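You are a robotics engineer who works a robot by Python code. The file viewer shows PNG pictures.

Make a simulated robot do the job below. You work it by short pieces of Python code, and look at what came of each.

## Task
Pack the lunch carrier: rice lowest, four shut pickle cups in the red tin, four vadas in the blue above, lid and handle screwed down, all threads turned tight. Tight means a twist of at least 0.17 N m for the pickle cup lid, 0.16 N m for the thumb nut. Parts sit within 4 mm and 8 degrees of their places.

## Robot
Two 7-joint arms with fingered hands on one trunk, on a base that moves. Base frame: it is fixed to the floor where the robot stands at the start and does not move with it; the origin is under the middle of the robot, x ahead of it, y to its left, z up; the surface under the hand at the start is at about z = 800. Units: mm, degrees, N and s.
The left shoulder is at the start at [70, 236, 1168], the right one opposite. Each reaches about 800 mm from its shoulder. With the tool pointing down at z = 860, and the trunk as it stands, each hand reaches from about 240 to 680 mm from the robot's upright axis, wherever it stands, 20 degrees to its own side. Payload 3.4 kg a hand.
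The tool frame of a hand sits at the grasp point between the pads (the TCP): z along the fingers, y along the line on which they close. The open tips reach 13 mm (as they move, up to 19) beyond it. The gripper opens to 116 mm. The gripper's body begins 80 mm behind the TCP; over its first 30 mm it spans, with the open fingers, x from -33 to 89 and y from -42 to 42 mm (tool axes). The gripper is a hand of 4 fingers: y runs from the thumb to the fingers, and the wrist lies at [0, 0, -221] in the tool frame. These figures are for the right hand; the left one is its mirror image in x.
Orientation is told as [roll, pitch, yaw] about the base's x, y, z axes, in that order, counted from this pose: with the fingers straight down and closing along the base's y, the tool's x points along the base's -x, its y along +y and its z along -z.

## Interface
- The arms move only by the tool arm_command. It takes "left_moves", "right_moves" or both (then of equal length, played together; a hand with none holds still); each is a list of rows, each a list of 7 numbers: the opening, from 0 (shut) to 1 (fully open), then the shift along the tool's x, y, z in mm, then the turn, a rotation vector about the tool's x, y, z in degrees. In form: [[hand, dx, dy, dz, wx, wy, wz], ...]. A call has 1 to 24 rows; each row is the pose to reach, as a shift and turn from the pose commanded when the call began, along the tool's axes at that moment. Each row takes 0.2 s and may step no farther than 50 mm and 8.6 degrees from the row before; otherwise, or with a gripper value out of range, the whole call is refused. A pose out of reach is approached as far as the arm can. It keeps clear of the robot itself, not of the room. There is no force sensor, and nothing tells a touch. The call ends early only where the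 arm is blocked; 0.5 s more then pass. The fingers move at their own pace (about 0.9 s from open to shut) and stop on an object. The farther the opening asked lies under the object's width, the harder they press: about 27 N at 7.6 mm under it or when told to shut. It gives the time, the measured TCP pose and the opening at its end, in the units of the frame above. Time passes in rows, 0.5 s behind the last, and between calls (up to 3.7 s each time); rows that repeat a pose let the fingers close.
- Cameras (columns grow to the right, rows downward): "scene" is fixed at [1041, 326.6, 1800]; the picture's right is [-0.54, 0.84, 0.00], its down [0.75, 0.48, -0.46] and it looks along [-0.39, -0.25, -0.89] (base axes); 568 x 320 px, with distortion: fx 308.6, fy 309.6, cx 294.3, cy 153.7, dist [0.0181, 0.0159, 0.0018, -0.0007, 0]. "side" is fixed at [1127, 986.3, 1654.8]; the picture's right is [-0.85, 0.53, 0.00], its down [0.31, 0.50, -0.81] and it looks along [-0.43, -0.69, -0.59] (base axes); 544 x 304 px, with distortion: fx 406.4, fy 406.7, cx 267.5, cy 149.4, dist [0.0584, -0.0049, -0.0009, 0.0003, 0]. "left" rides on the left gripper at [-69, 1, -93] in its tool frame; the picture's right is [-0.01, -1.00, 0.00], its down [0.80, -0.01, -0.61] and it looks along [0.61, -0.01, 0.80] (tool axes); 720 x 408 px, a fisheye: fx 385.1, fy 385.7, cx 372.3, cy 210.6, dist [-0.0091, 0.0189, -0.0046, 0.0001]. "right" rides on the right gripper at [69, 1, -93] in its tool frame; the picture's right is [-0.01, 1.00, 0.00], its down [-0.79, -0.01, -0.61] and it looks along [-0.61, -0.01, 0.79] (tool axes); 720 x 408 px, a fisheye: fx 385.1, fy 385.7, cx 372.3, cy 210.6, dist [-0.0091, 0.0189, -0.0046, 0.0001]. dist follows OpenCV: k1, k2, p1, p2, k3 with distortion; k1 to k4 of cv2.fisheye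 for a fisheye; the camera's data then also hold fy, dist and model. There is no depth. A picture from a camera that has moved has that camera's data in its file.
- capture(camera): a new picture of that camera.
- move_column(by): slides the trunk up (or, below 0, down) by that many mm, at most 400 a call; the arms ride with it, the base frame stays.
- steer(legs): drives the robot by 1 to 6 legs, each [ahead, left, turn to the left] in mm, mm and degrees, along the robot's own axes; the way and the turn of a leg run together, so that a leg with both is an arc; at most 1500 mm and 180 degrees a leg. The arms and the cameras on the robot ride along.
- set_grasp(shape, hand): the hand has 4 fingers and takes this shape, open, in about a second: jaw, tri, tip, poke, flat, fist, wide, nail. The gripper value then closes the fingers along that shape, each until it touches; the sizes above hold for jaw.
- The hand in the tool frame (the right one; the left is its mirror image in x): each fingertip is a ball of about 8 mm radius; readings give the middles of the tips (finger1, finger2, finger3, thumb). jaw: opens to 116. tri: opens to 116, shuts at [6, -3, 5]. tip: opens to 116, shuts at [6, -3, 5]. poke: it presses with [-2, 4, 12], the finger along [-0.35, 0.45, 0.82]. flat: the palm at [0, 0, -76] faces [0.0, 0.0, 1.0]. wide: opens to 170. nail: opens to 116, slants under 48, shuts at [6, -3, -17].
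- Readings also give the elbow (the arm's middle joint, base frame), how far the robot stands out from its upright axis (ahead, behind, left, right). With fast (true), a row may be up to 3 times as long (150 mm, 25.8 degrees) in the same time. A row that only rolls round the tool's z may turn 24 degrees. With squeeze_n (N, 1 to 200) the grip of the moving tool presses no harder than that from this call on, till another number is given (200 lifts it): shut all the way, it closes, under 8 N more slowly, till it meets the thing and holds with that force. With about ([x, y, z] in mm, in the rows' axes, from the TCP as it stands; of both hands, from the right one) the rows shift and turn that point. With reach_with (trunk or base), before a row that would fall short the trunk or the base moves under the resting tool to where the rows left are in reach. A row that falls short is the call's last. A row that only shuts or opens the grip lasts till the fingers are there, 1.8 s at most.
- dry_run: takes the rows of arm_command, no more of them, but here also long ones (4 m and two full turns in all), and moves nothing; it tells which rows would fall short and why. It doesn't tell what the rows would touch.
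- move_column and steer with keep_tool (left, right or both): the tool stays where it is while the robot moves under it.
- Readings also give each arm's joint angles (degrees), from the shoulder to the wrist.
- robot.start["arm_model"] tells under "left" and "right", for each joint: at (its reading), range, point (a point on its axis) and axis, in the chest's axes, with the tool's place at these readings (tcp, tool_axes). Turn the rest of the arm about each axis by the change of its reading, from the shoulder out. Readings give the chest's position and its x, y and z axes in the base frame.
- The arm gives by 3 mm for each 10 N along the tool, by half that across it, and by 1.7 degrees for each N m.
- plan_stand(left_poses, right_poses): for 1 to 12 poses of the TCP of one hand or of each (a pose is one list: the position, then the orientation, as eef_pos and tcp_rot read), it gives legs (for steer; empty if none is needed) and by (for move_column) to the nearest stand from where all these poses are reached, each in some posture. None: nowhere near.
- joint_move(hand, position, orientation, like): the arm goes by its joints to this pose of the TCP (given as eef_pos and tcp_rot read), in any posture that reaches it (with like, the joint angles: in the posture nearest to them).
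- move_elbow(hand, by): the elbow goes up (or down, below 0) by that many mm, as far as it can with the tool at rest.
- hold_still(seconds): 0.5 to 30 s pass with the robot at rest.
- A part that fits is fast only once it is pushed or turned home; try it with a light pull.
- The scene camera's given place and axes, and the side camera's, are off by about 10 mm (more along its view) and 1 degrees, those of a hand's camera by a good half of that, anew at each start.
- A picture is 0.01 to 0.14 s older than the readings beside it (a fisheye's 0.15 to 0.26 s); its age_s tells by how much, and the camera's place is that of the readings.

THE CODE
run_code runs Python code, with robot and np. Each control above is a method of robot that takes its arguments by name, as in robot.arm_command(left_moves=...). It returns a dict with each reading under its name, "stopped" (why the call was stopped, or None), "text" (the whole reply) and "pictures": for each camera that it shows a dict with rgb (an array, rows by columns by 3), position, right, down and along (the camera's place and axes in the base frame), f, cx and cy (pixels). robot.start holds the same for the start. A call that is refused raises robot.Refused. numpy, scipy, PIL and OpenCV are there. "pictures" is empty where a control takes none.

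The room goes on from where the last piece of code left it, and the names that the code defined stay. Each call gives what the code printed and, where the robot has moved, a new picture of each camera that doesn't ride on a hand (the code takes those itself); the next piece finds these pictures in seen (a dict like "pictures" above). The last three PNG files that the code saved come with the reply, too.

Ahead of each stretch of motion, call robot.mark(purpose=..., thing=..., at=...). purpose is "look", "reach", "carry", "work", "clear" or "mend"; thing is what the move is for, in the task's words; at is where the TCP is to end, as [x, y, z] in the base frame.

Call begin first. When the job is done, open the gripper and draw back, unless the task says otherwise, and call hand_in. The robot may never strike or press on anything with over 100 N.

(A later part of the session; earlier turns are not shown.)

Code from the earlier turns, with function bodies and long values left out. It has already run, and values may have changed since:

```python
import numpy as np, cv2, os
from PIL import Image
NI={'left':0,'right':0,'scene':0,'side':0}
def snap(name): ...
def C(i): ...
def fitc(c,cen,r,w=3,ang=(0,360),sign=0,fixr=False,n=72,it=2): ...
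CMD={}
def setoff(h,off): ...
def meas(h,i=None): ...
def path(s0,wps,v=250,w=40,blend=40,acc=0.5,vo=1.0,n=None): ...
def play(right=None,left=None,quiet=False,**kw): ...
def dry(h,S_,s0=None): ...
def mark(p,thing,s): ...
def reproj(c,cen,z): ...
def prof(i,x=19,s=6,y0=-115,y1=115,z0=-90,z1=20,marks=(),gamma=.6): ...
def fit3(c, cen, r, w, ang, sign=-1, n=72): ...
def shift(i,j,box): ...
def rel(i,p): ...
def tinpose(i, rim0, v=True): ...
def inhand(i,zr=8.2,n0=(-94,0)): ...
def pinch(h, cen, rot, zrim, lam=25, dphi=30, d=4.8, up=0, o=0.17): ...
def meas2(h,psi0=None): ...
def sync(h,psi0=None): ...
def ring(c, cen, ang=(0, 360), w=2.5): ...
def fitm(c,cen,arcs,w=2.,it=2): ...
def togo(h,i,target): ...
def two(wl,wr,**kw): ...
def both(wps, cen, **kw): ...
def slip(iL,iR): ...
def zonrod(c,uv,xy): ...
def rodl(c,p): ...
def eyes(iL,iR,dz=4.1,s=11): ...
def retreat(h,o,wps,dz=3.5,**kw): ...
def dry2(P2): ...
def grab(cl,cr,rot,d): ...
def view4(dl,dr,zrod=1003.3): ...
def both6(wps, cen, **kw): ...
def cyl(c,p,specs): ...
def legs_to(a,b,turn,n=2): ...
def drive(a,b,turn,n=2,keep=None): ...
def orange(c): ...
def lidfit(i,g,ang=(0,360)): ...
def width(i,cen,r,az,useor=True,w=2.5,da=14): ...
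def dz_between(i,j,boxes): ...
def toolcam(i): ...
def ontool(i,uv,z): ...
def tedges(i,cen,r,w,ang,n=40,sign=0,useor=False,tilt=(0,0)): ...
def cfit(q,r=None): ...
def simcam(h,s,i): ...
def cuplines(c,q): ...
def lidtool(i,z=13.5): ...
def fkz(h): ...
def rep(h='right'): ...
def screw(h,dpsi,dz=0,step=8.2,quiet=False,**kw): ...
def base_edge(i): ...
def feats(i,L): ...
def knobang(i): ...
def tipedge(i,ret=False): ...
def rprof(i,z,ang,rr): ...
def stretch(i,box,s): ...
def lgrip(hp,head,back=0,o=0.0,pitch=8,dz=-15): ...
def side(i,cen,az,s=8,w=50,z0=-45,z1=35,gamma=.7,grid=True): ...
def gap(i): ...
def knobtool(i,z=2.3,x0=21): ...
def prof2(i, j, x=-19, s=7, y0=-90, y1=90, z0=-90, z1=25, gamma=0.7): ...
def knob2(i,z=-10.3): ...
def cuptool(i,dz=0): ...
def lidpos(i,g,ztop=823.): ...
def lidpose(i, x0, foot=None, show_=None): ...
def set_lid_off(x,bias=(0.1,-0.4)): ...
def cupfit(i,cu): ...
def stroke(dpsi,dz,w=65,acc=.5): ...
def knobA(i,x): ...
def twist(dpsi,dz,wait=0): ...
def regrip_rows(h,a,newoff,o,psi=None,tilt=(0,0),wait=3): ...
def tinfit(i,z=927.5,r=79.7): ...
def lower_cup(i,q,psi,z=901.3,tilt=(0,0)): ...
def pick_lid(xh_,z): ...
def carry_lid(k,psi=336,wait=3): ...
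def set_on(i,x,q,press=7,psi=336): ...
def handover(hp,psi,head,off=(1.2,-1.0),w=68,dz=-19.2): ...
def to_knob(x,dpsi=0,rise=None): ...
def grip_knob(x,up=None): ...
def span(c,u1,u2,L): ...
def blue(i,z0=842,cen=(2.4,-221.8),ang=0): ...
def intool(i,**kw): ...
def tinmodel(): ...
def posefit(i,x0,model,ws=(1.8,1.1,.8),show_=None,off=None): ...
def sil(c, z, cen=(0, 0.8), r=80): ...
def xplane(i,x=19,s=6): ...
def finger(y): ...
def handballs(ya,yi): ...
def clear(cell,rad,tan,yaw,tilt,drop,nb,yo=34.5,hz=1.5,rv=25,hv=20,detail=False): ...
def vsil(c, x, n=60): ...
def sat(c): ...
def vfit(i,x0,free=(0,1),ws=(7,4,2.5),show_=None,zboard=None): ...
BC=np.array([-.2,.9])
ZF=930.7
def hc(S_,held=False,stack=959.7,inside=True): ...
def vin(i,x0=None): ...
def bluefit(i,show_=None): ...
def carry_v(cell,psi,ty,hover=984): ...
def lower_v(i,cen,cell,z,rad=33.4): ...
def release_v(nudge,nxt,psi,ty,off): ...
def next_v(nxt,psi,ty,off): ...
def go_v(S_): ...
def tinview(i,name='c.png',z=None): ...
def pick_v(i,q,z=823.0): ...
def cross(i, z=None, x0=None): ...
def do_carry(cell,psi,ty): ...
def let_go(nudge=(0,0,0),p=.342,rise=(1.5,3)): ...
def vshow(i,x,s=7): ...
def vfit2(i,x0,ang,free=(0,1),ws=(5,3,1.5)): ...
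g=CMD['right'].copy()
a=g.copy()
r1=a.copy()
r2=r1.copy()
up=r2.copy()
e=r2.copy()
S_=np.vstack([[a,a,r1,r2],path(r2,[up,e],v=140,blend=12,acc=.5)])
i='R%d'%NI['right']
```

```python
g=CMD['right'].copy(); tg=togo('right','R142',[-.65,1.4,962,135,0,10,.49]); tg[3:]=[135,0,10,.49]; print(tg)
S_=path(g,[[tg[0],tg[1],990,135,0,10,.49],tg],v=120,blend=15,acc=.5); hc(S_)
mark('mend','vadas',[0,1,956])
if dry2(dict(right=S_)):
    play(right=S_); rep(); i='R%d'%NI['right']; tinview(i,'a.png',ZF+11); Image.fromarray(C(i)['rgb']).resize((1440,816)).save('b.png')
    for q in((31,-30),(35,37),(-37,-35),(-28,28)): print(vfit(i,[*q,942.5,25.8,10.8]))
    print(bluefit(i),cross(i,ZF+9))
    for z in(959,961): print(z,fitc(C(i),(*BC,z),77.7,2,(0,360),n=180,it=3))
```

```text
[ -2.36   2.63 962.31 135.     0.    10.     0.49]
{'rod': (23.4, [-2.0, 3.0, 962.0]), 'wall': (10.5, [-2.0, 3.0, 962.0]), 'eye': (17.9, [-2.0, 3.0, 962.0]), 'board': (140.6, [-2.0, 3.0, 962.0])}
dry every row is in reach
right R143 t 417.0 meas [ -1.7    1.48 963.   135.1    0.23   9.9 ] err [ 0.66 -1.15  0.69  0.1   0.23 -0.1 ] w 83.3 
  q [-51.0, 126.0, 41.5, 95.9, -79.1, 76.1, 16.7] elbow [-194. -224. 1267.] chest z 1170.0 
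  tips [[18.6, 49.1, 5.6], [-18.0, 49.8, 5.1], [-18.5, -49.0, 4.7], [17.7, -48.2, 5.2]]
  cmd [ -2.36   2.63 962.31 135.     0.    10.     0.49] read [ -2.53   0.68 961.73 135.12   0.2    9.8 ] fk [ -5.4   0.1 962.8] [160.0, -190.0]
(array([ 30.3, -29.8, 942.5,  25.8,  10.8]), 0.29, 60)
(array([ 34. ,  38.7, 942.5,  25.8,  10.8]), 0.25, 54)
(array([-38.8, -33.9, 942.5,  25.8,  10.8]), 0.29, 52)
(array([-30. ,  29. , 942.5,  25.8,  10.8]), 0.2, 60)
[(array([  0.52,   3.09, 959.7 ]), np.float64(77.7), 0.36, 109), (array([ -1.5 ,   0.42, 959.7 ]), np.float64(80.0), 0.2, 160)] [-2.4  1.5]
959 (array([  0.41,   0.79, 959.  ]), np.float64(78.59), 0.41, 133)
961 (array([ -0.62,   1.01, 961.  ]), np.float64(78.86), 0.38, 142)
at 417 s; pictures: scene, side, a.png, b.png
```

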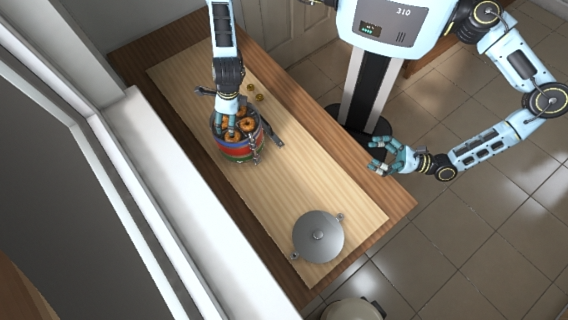

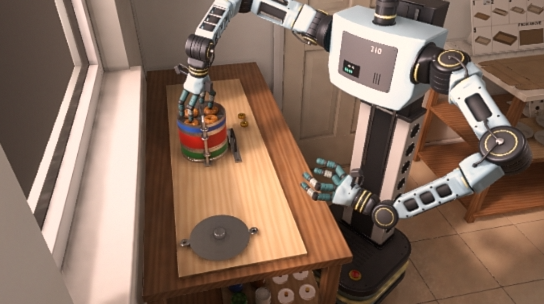

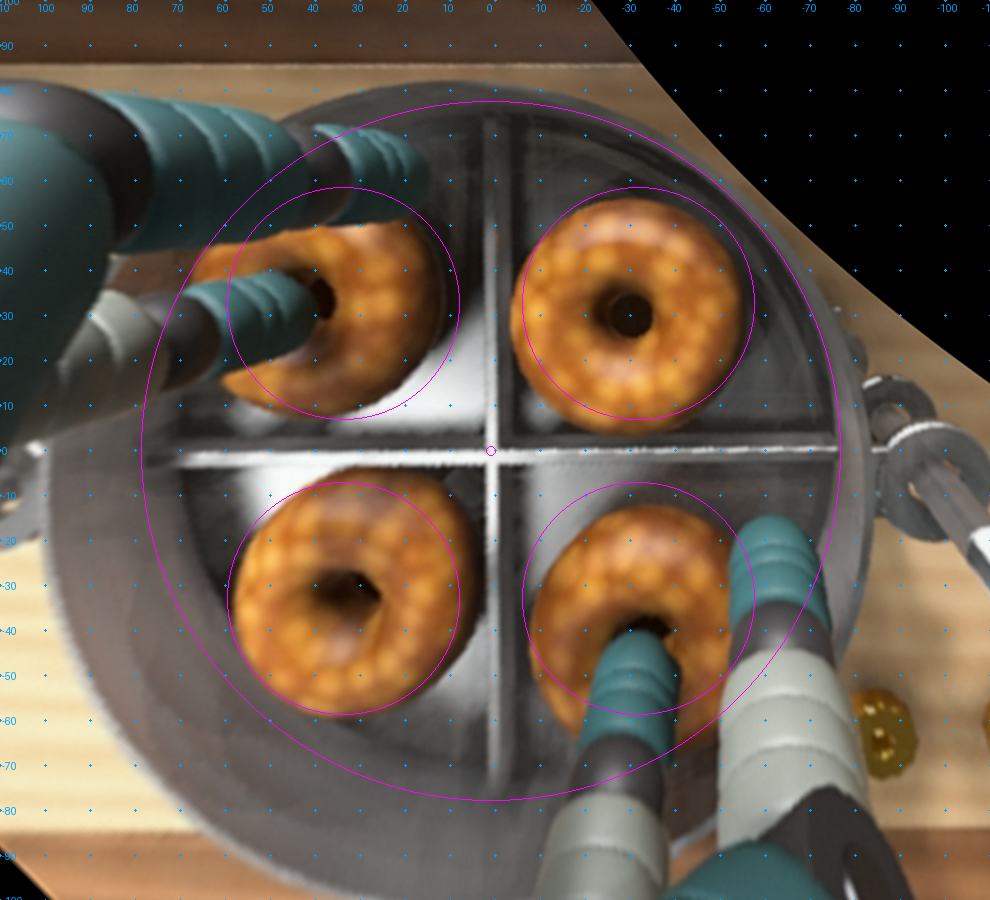

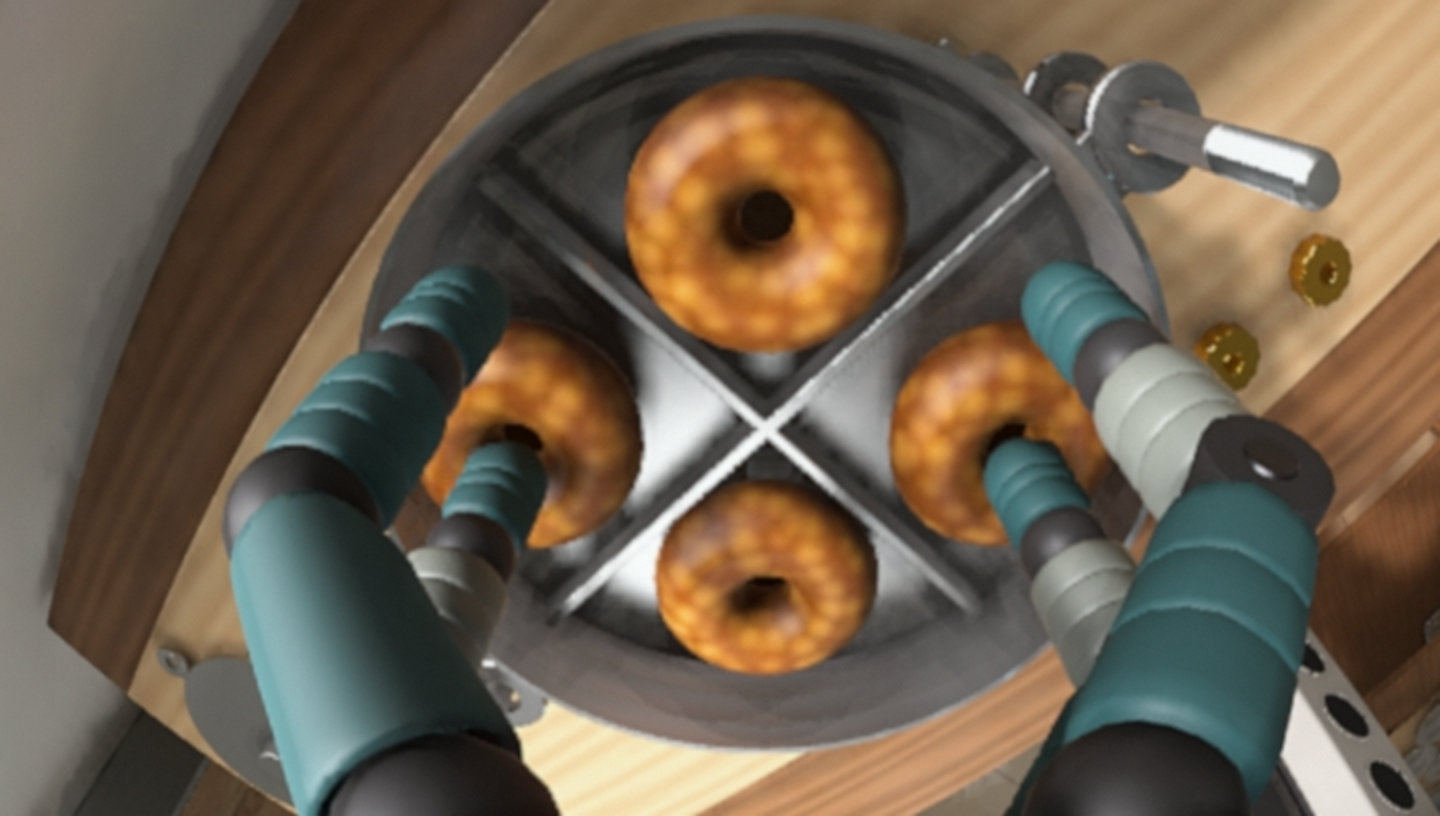

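```python
g=CMD['right'].copy(); a=g.copy(); a[2]-=5.3; a[0]-=.3; a[1]+=.3; m_=g.copy(); m_[2]-=3.5; s=a.copy(); s[6]=.42
play(right=[m_,a,a,s,s],squeeze_n=10); rep(); i='R%d'%NI['right']; tinview(i,'a.png',ZF+11); Image.fromarray(C(i)['rgb']).resize((1440,816)).save('b.png')
for q in((30,-30),(32,35),(-36,-31),(-30,29)): print(vfit(i,[*q,943,25.8,10.8]))
print(bluefit(i),cross(i,ZF+10))
```

```text
right R144 t 419.0 meas [  0.28   3.38 958.7  135.07   0.31   9.91] err [ 2.93  0.45  1.68  0.07  0.31 -0.09] w 70.9 
  q [-51.6, 126.3, 41.4, 95.7, -79.3, 75.3, 16.9] elbow [-193. -220. 1262.] chest z 1170.0 
  tips [[19.3, 43.4, 5.5], [-19.0, 42.8, 5.1], [-19.0, -44.0, 5.0], [17.7, -43.3, 4.6]]
  cmd [ -2.66   2.93 957.01 135.     0.    10.     0.42] read [ -2.29   3.71 957.33 135.12   0.2    9.8 ] fk [ -4.2   1.7 958.6] [160.0, -190.0]
(array([ 32. , -29.1, 943. ,  25.8,  10.8]), 0.31, 60)
(array([ 29.2,  33.2, 943. ,  25.8,  10.8]), 0.32, 50)
(array([-37.2, -27.2, 943. ,  25.8,  10.8]), 0.79, 40)
(array([-28.5,  29.9, 943. ,  25.8,  10.8]), 0.3, 60)
[(array([ -1.52,   0.29, 959.7 ]), np.float64(77.7), 0.3, 112), (array([ -0.35,   0.59, 959.7 ]), np.float64(80.0), 0.39, 116)] [-0.5  2.3]
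at 419 s; pictures: scene, side, a.png, b.png
```

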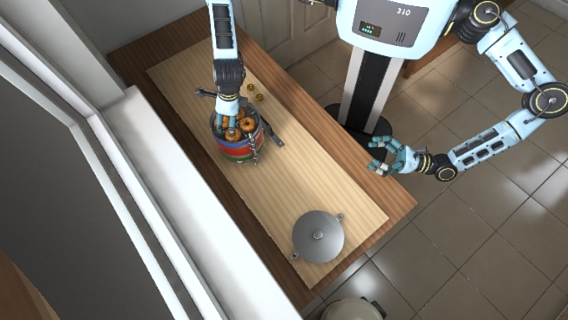

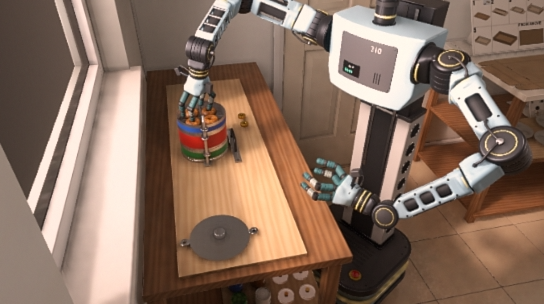

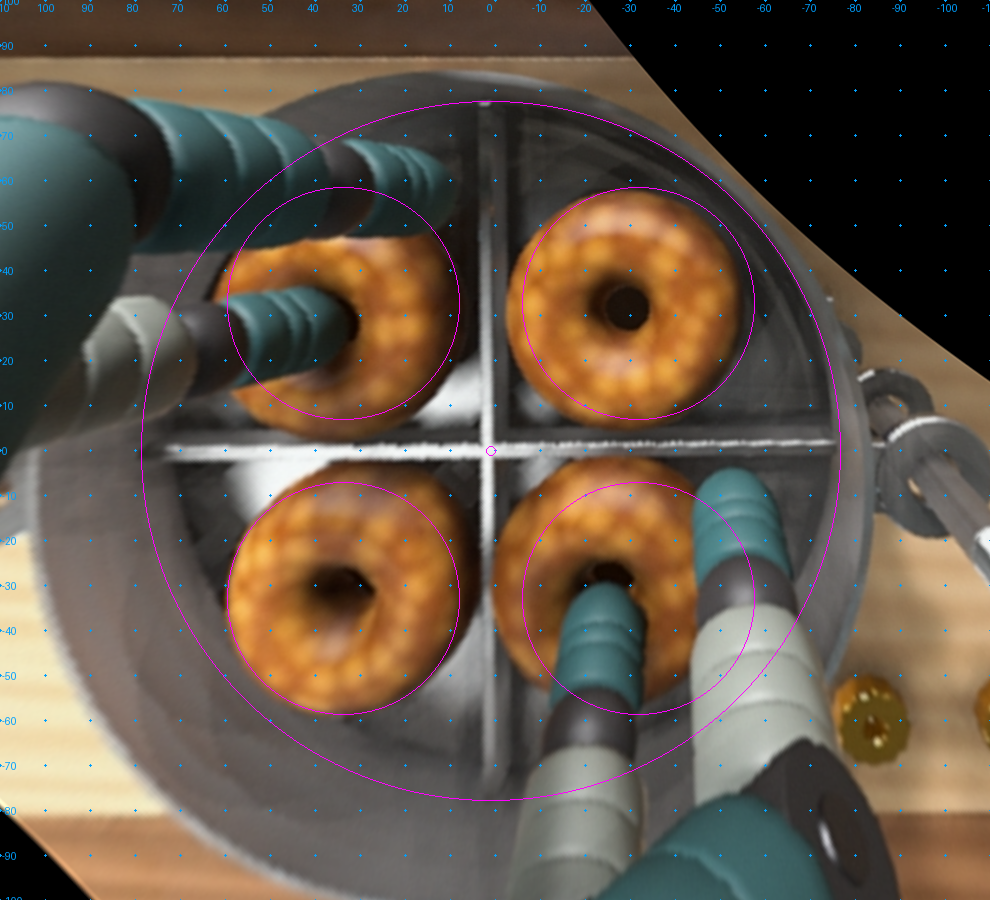

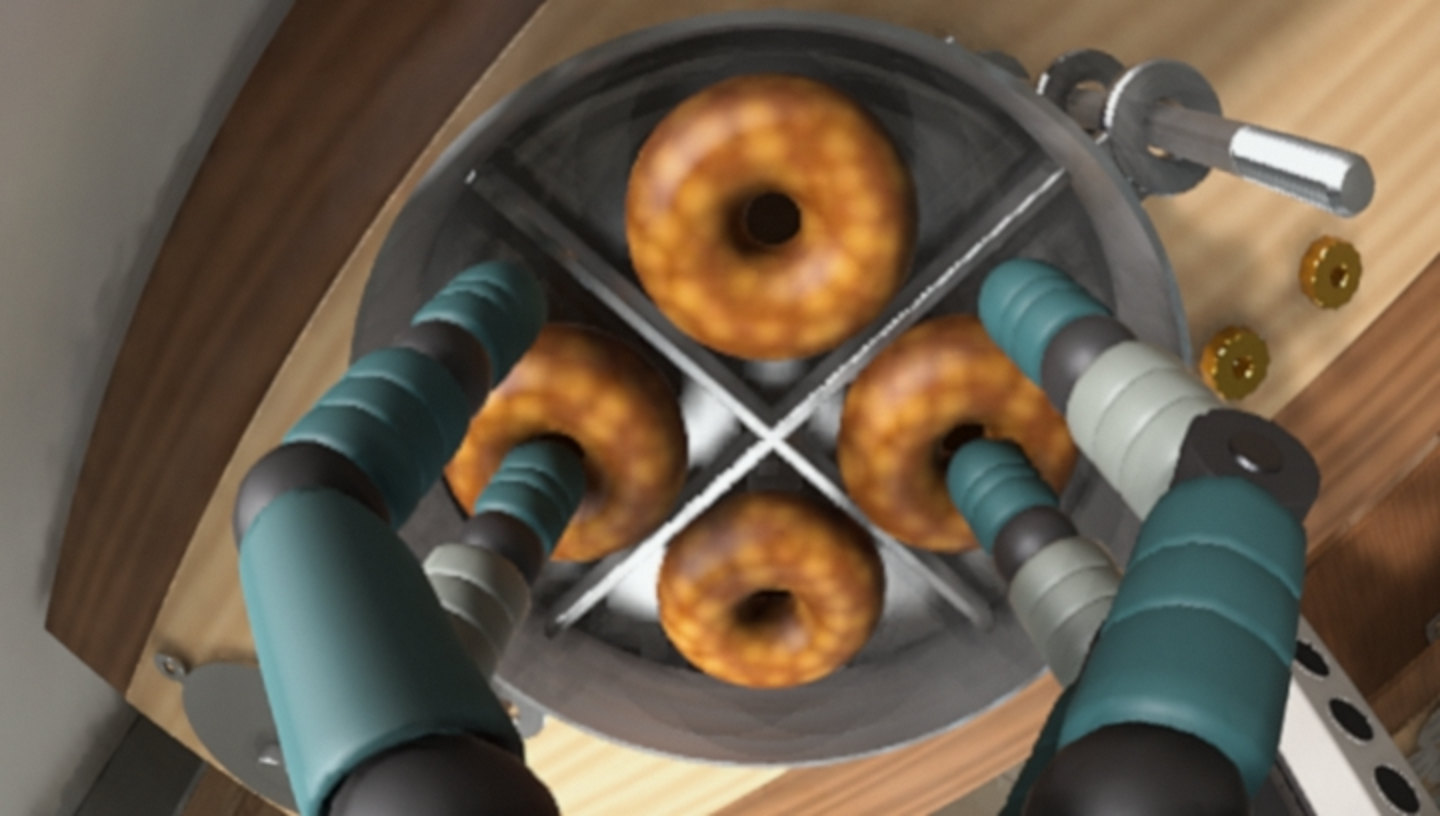

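```python
for q in((29,33),(-28,-26)): print(vfit('R144',[*q,943.5,25.8,10.8],ws=(3,2,1.5)))
g=CMD['right'].copy(); R_=[]
for k in(1,2,3):
    s=g.copy(); s[:2]-=1.7*k/3; s[6]=.42+.0185*k; R_+=[s,s]
play(right=R_[:-1]); rep(); i='R%d'%NI['right']; tinview(i,'a.png',ZF+11); Image.fromarray(C(i)['rgb']).resize((1440,816)).save('b.png')
for q in((31,-30),(32,34),(-33,-31),(-30,29)): print(vfit(i,[*q,943.5,25.8,10.8],ws=(5,3,1.5)))
print(bluefit(i),cross(i,ZF+10))
```

```text
(array([ 29.3,  33.1, 943.5,  25.8,  10.8]), 0.26, 52)
(array([-26.9, -25.8, 943.5,  25.8,  10.8]), 0.4, 51)
right R145 t 420.3 meas [ -3.17   1.07 956.38 135.19   0.24   9.84] err [ 1.19 -0.17 -0.63  0.19  0.24 -0.16] w 80.6 
  q [-51.2, 125.8, 41.1, 96.5, -79.5, 75.4, 17.2] elbow [-194. -227. 1263.] chest z 1170.0 
  tips [[19.5, 48.3, 5.3], [-19.1, 48.2, 4.4], [-19.2, -47.2, 5.1], [18.0, -48.3, 5.4]]
  cmd [ -4.36   1.23 957.01 135.     0.    10.     0.48] read [ -4.55   0.1  956.03 135.12   0.2    9.8 ] fk [ -7.1  -0.1 957.9] [160.0, -190.0]
(array([ 31.1, -30. , 943.5,  25.8,  10.8]), 0.21, 60)
(array([ 30.3,  32.3, 943.5,  25.8,  10.8]), 0.38, 52)
(array([-33.1, -32. , 943.5,  25.8,  10.8]), 0.29, 50)
(array([-27.6,  27.7, 943.5,  25.8,  10.8]), 0.21, 58)
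[(array([ -1.43,   0.6 , 959.7 ]), np.float64(77.7), 0.32, 148), (array([ -1.17,   0.53, 959.7 ]), np.float64(80.0), 0.12, 126)] [-0.9  0.6]
at 420 s; pictures: scene, side, a.png, b.png
```

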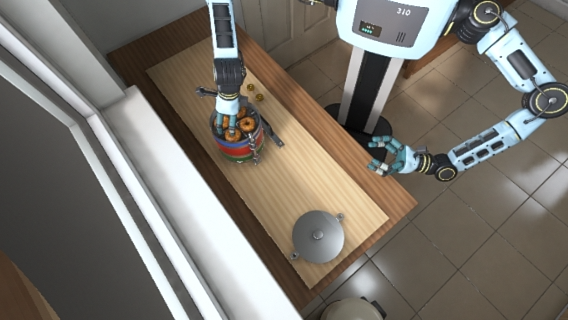

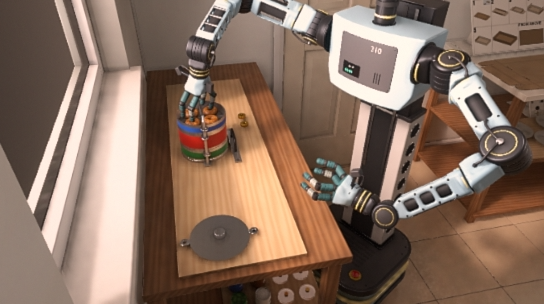

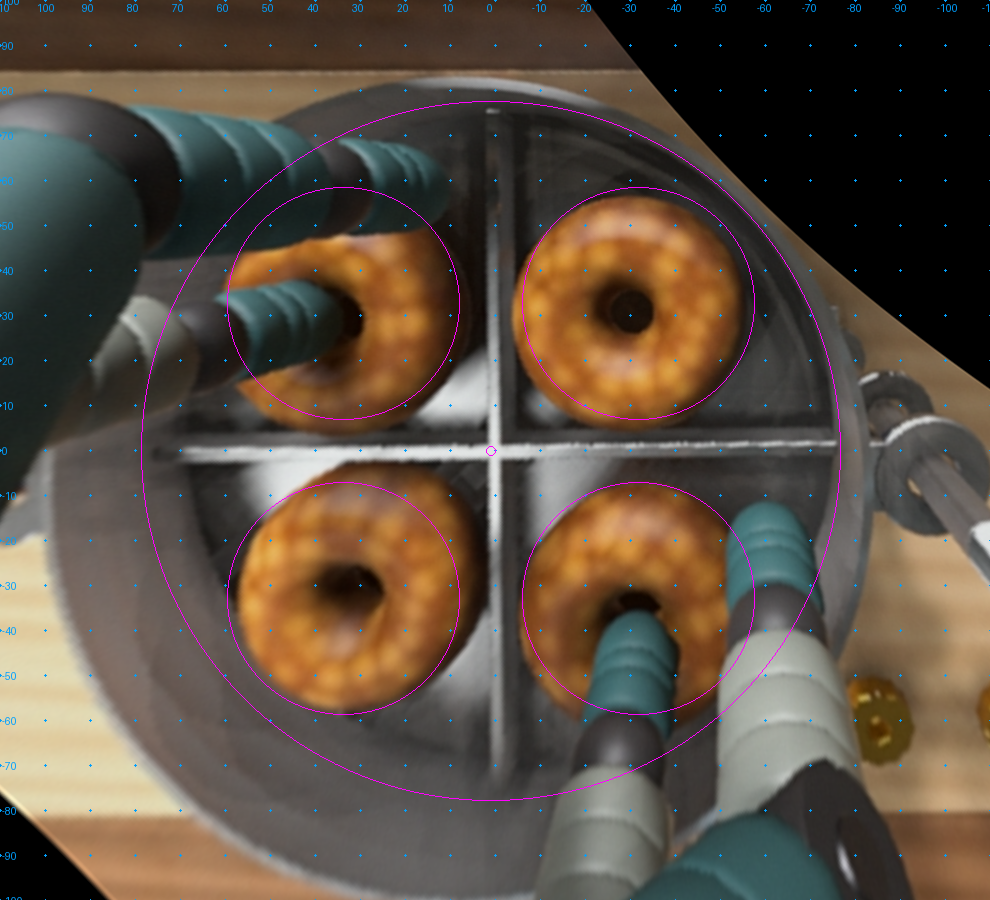

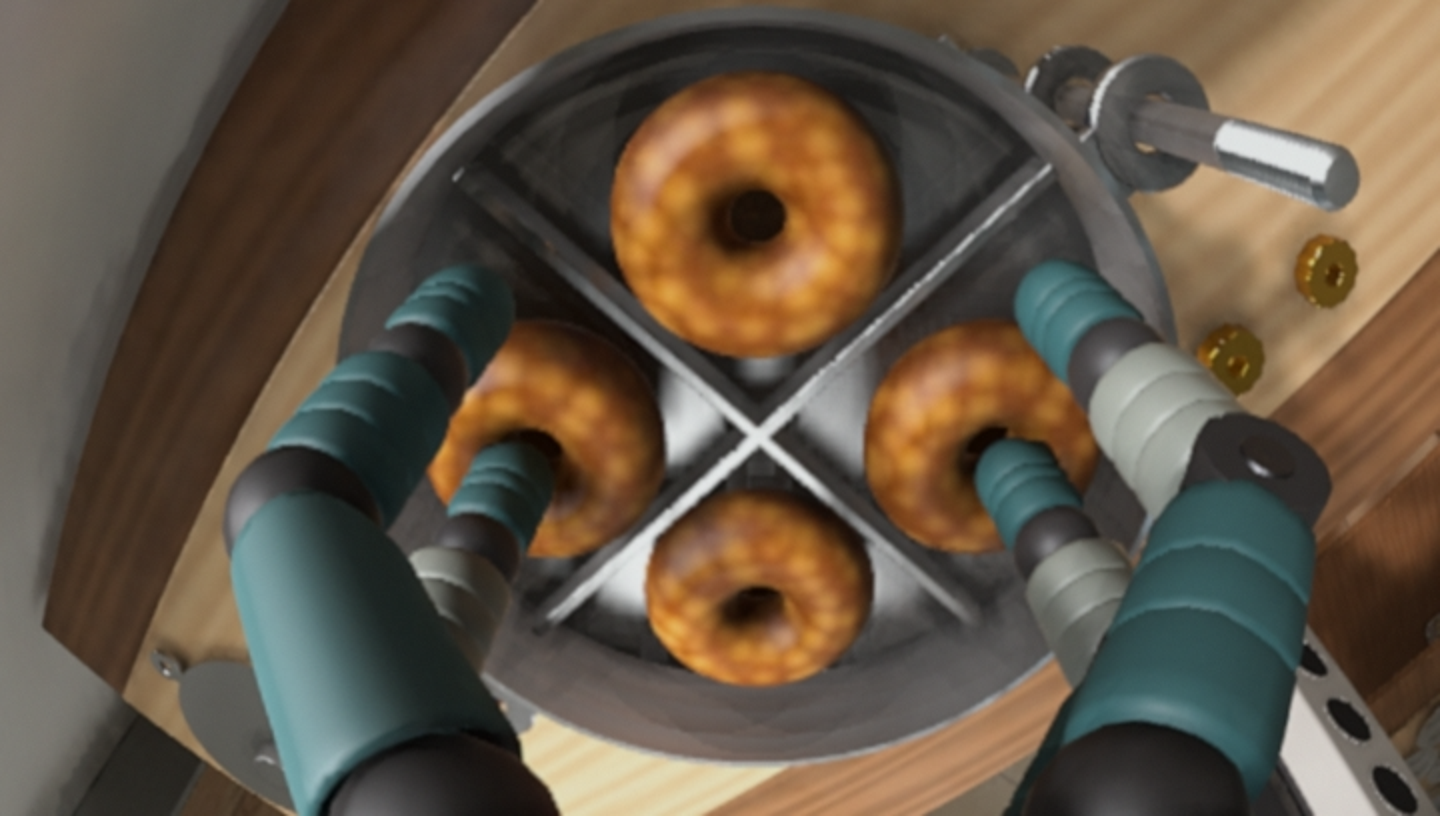

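```python
g=CMD['right'].copy(); tg=togo('right','R145',[1.6,-1.1,962,45,0,10,.405]); tg[3:]=[45,0,10,.405]; tg[2]=962; print(tg)
S_=path(g,[[g[0],g[1],972,135,0,10,g[6]],[tg[0],tg[1],972,45,0,10,.405],tg],v=90,w=62,blend=[3,3],acc=.4); print(S_.round(1)); hc(S_)
if dry2(dict(right=S_)):
    play(right=S_,fast=True); rep(); i='R%d'%NI['right']; tinview(i,'a.png',ZF+11); Image.fromarray(C(i)['rgb']).resize((1440,816)).save('b.png')
    for q in((31,-30),(31,33),(-33,-32),(-28,28)): print(vfit(i,[*q,943,25.8,10.8],ws=(4,2.5,1.5)))
    print(bluefit(i),cross(i,ZF+9.5))
```

```text
[  0.41  -0.93 962.    45.     0.    10.     0.41]
[[ -4.4   1.2 961.  135.    0.   10.    0.5]
 [ -4.2   1.2 970.3 132.4   0.   10.    0.5]
 [ -3.6   0.9 971.4 120.8   0.   10.    0.5]
 [ -3.    0.6 971.8 109.2   0.   10.    0.5]
 [ -2.4   0.3 972.   97.5   0.   10.    0.4]
 [ -1.8   0.1 972.   85.9   0.   10.    0.4]
 [ -1.1  -0.2 971.9  74.3   0.   10.    0.4]
 [ -0.5  -0.5 971.6  62.6   0.   10.    0.4]
 [  0.1  -0.8 970.8  51.    0.   10.    0.4]
 [  0.4  -0.9 966.   45.    0.   10.    0.4]
 [  0.4  -0.9 962.   45.    0.   10.    0.4]]
{'rod': (22.4, [0.0, -1.0, 962.0]), 'wall': (9.7, [-4.0, 1.0, 961.0]), 'eye': (17.2, [-4.0, 1.0, 961.0]), 'board': (139.3, [-4.0, 1.0, 961.0])}
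dry every row is in reach
right R146 t 423.1 meas [  2.48  -3.72 962.6   45.03   0.21   9.9 ] err [ 2.07 -2.79  0.6   0.03  0.21 -0.1 ] w 70.0 
  q [-51.0, 131.9, 36.1, 86.7, -61.3, 80.7, 96.4] elbow [-188. -201. 1275.] chest z 1170.4 
  tips [[18.9, 43.8, 4.0], [-19.3, 43.2, 4.8], [-18.4, -43.1, 5.5], [18.5, -41.9, 5.2]]
  cmd [  0.41  -0.93 962.    45.     0.    10.     0.4 ] read [ -0.42  -1.15 961.67  45.01   0.1   10.  ] fk [ -1.9  -3.7 962.7] [80.0, -270.0]
(array([ 31.3, -31.7, 943. ,  25.8,  10.8]), 0.29, 52)
(array([ 31.3,  32.3, 943. ,  25.8,  10.8]), 0.26, 54)
(array([-33.3, -32.9, 943. ,  25.8,  10.8]), 0.2, 60)
(array([-28. ,  26.5, 943. ,  25.8,  10.8]), 0.33, 47)
[(array([ -0.54,  -0.58, 959.7 ]), np.float64(77.7), 0.27, 171), (array([ -0.06,   0.93, 959.7 ]), np.float64(80.0), 0.5, 127)] [-0.2 -0.4]
at 423 s; pictures: scene, side, a.png, b.png
```

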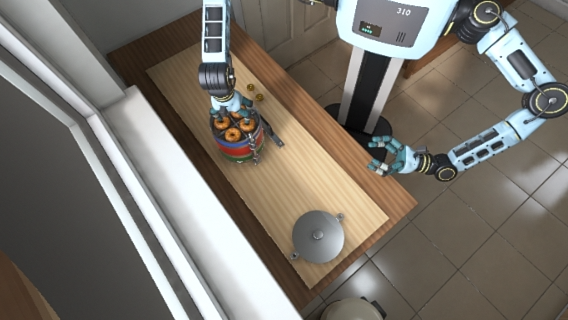

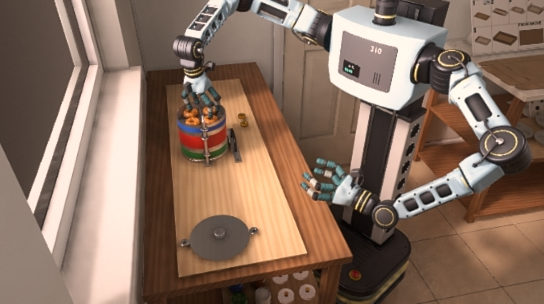

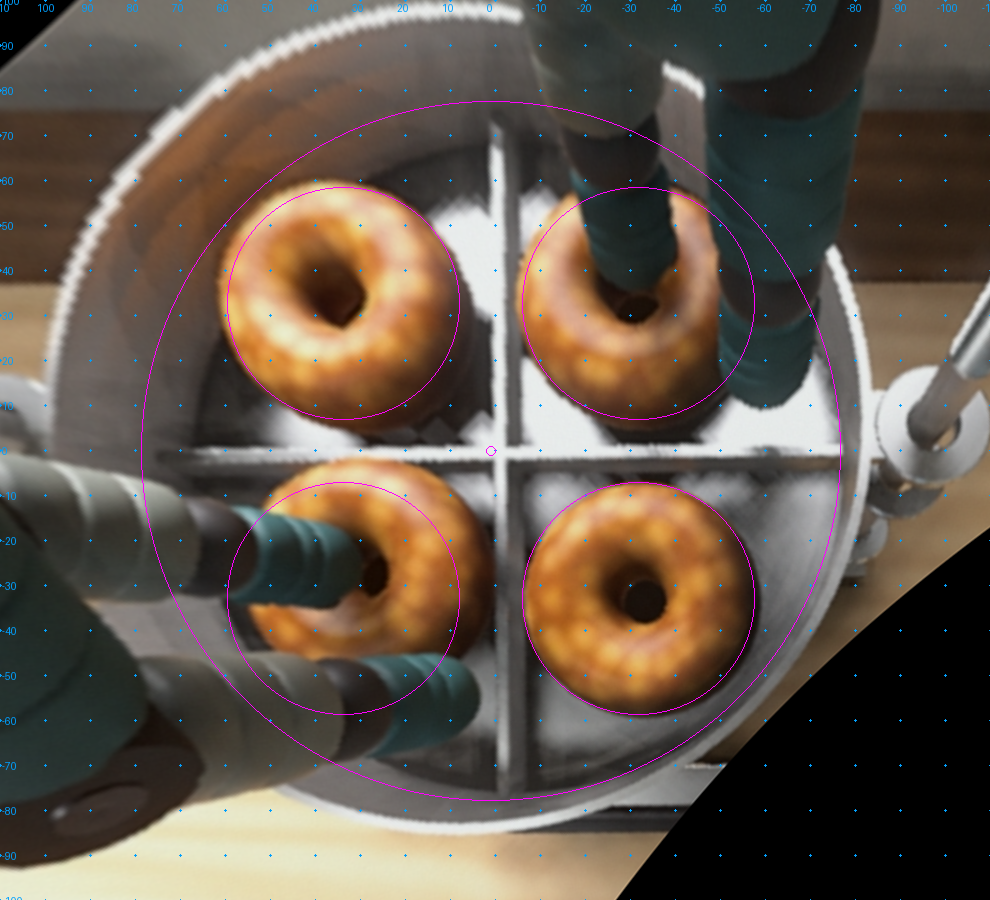

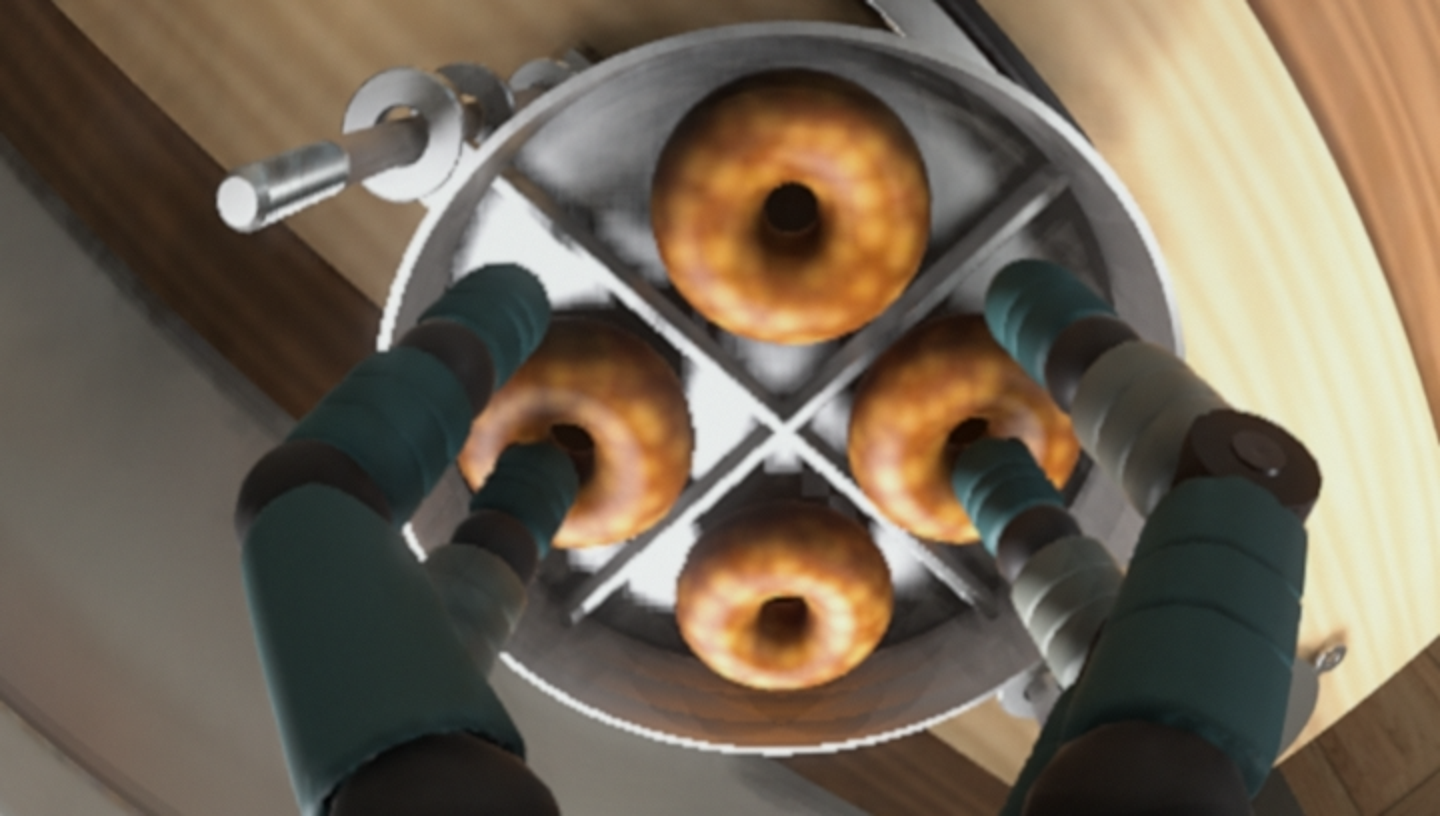

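```python
g=CMD['right'].copy(); a=g.copy(); a[:3]+=[-1.6,1.6,-3.5]; b=g.copy(); b[:3]+=[-3.1,3.1,-5.3]; R_=[a,b]
for k in(1,2,3):
    s=b.copy(); s[6]=.405+.0245*k; R_+=[s,s]
play(right=R_[:-1]); rep(); i='R%d'%NI['right']; tinview(i,'a.png',ZF+11)
for q in((32,-33),(31,33),(-33,-32),(-32,31)): print(vfit(i,[*q,943,25.8,10.8],ws=(5,3,1.5)))
print(bluefit(i),cross(i,ZF+9.5))
```

```text
right R147 t 424.7 meas [ -2.35  -0.81 956.27  45.11   0.25   9.93] err [ 0.34 -2.97 -0.43  0.11  0.25 -0.07] w 81.9 
  q [-51.3, 132.0, 36.0, 87.5, -61.4, 79.8, 97.0] elbow [-190. -201. 1274.] chest z 1170.4 
  tips [[18.7, 48.3, 4.9], [-18.8, 47.9, 4.8], [-19.9, -47.4, 5.4], [18.0, -49.0, 4.8]]
  cmd [ -2.69   2.17 956.7   45.     0.    10.     0.48] read [ -1.76  -0.68 956.3   45.2    0.     9.9 ] fk [ -5.   -0.7 958. ] [80.0, -270.0]
(array([ 29.9, -32.9, 943. ,  25.8,  10.8]), 0.41, 52)
(array([ 30. ,  32.3, 943. ,  25.8,  10.8]), 0.22, 56)
(array([-34.6, -32.7, 943. ,  25.8,  10.8]), 0.3, 60)
(array([-35. ,  30.9, 943. ,  25.8,  10.8]), 0.34, 54)
[(array([ -1.75,  -0.51, 959.7 ]), np.float64(77.7), 0.28, 158), (array([  0.38,  -0.24, 959.7 ]), np.float64(80.0), 0.33, 133)] [-1.4 -0.2]
at 425 s; pictures: scene, side, a.png
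```

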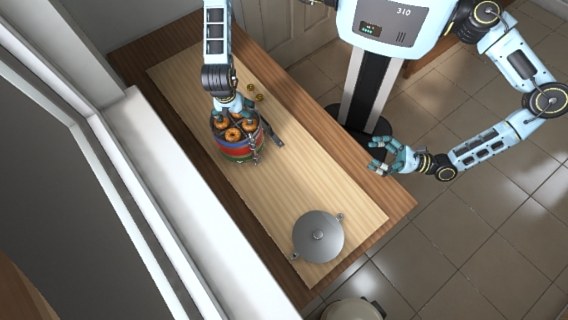

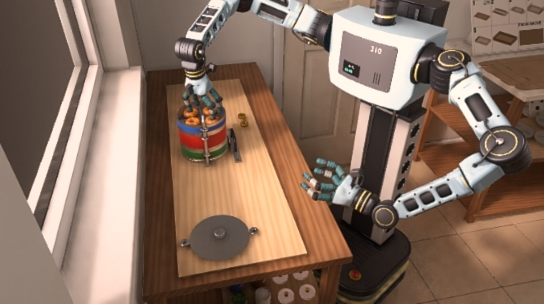

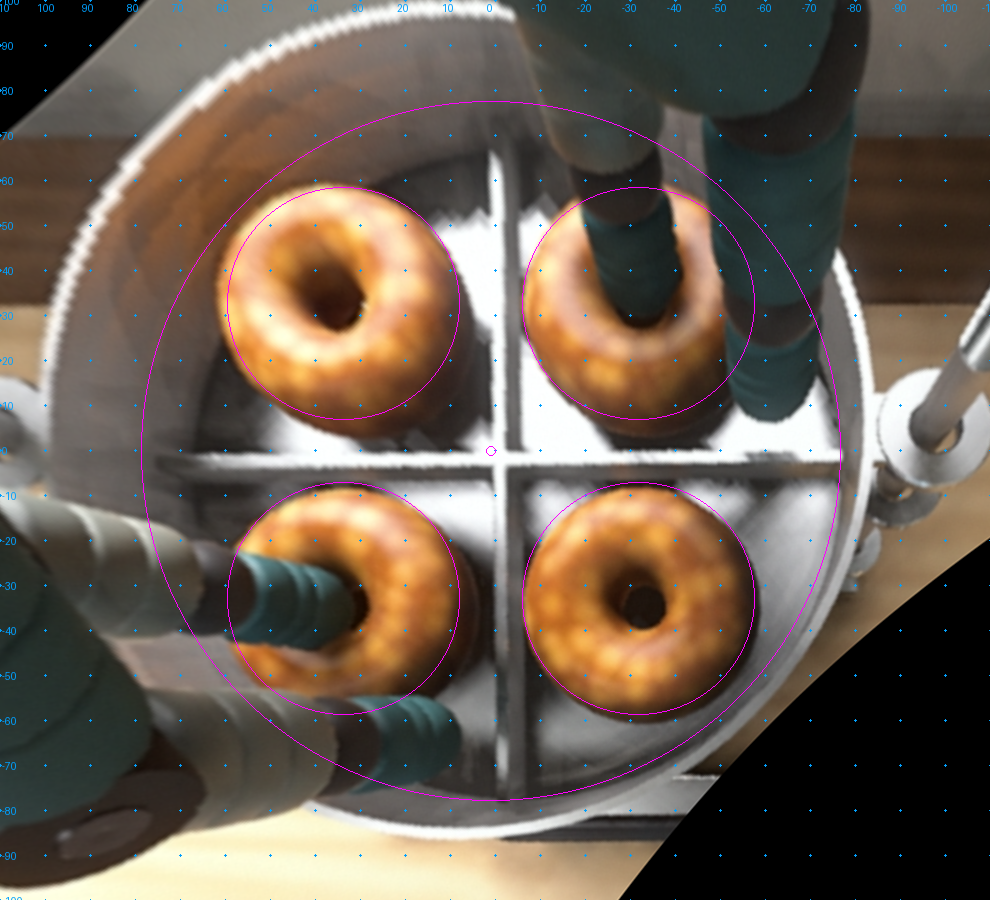

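```python
g=CMD['right'].copy(); e=[g[0],g[1]+5,1036,60,0,0,.36]
S_=path(g,[[g[0],g[1],985,45,0,10,g[6]],e],v=140,blend=15,acc=.5); hc(S_)
mark('clear','vadas',e); play(right=S_); i='R%d'%NI['right']; tinview(i,'a.png',ZF+11); RV=i
for q in((32,-33),(32,33),(-33,-32),(-32,32)): print(vfit(i,[*q,942.5,25.8,10.8],ws=(4,2.5,1.5)))
print(bluefit(i),cross(i,ZF+9))
setoff('right',(19,0,4.7)); mark('reach','lid',[2,419,835])
drive(-609,289,29.6,n=1)
i=snap('right'); Image.fromarray(C(i)['rgb']).resize((1440,816)).save('b.png'); print(i,meas('right',i))
j=snap('left'); Image.fromarray(C(j)['rgb']).resize((1440,816)).save('c.png')
```

```text
{'rod': (21.9, [-3.0, 2.0, 962.0]), 'wall': (7.3, [-3.0, 2.0, 962.0]), 'eye': (16.4, [-3.0, 2.0, 962.0]), 'board': (140.0, [-3.0, 2.0, 962.0])}
right R148 t 426.4 meas [  -1.31    4.95 1036.86   59.97   -0.07   -0.04] err [ 1.38 -2.22  0.86 -0.03 -0.07 -0.04] w 57.3 
  q [-40.2, 124.0, 40.3, 93.4, -64.8, 83.6, 84.2] elbow [-213. -241. 1286.] chest z 1170.2 
  tips [[18.6, 35.9, 4.8], [-19.0, 38.0, 4.7], [-19.5, -37.9, 4.7], [17.8, -36.3, 5.2]]
(array([ 32. , -33.2, 942.5,  25.8,  10.8]), 0.51, 54)
(array([ 30.7,  33.1, 942.5,  25.8,  10.8]), 0.5, 57)
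(array([-33.7, -31.9, 942.5,  25.8,  10.8]), 0.21, 54)
(array([-34.1,  32.8, 942.5,  25.8,  10.8]), 0.56, 56)
[(array([ -0.78,  -0.01, 959.7 ]), np.float64(77.7), 0.41, 127), (array([  0.97,   0.56, 959.7 ]), np.float64(80.0), 0.35, 122)] [-0.1  0.4]
[[116.2, 209.5, -0.2]] None now at [-616.85  299.81] 30.3 [542.0, 263.0, 531.0, 527.0] 428.9
{'right': array([ -29.79,  217.4 , 1036.96,   60.15,   -0.23,   -0.02,    0.36]), 'left': array([-284.88,  591.62,  951.9 ,  -47.57,   -0.  ,  -97.88,    0.5 ])}
R150 (array([ -29.52,  217.08, 1037.65,   60.19,   -0.17,    0.06]), 'R150')
at 429 s; pictures: scene, side, a.png, b.png, c.png
```

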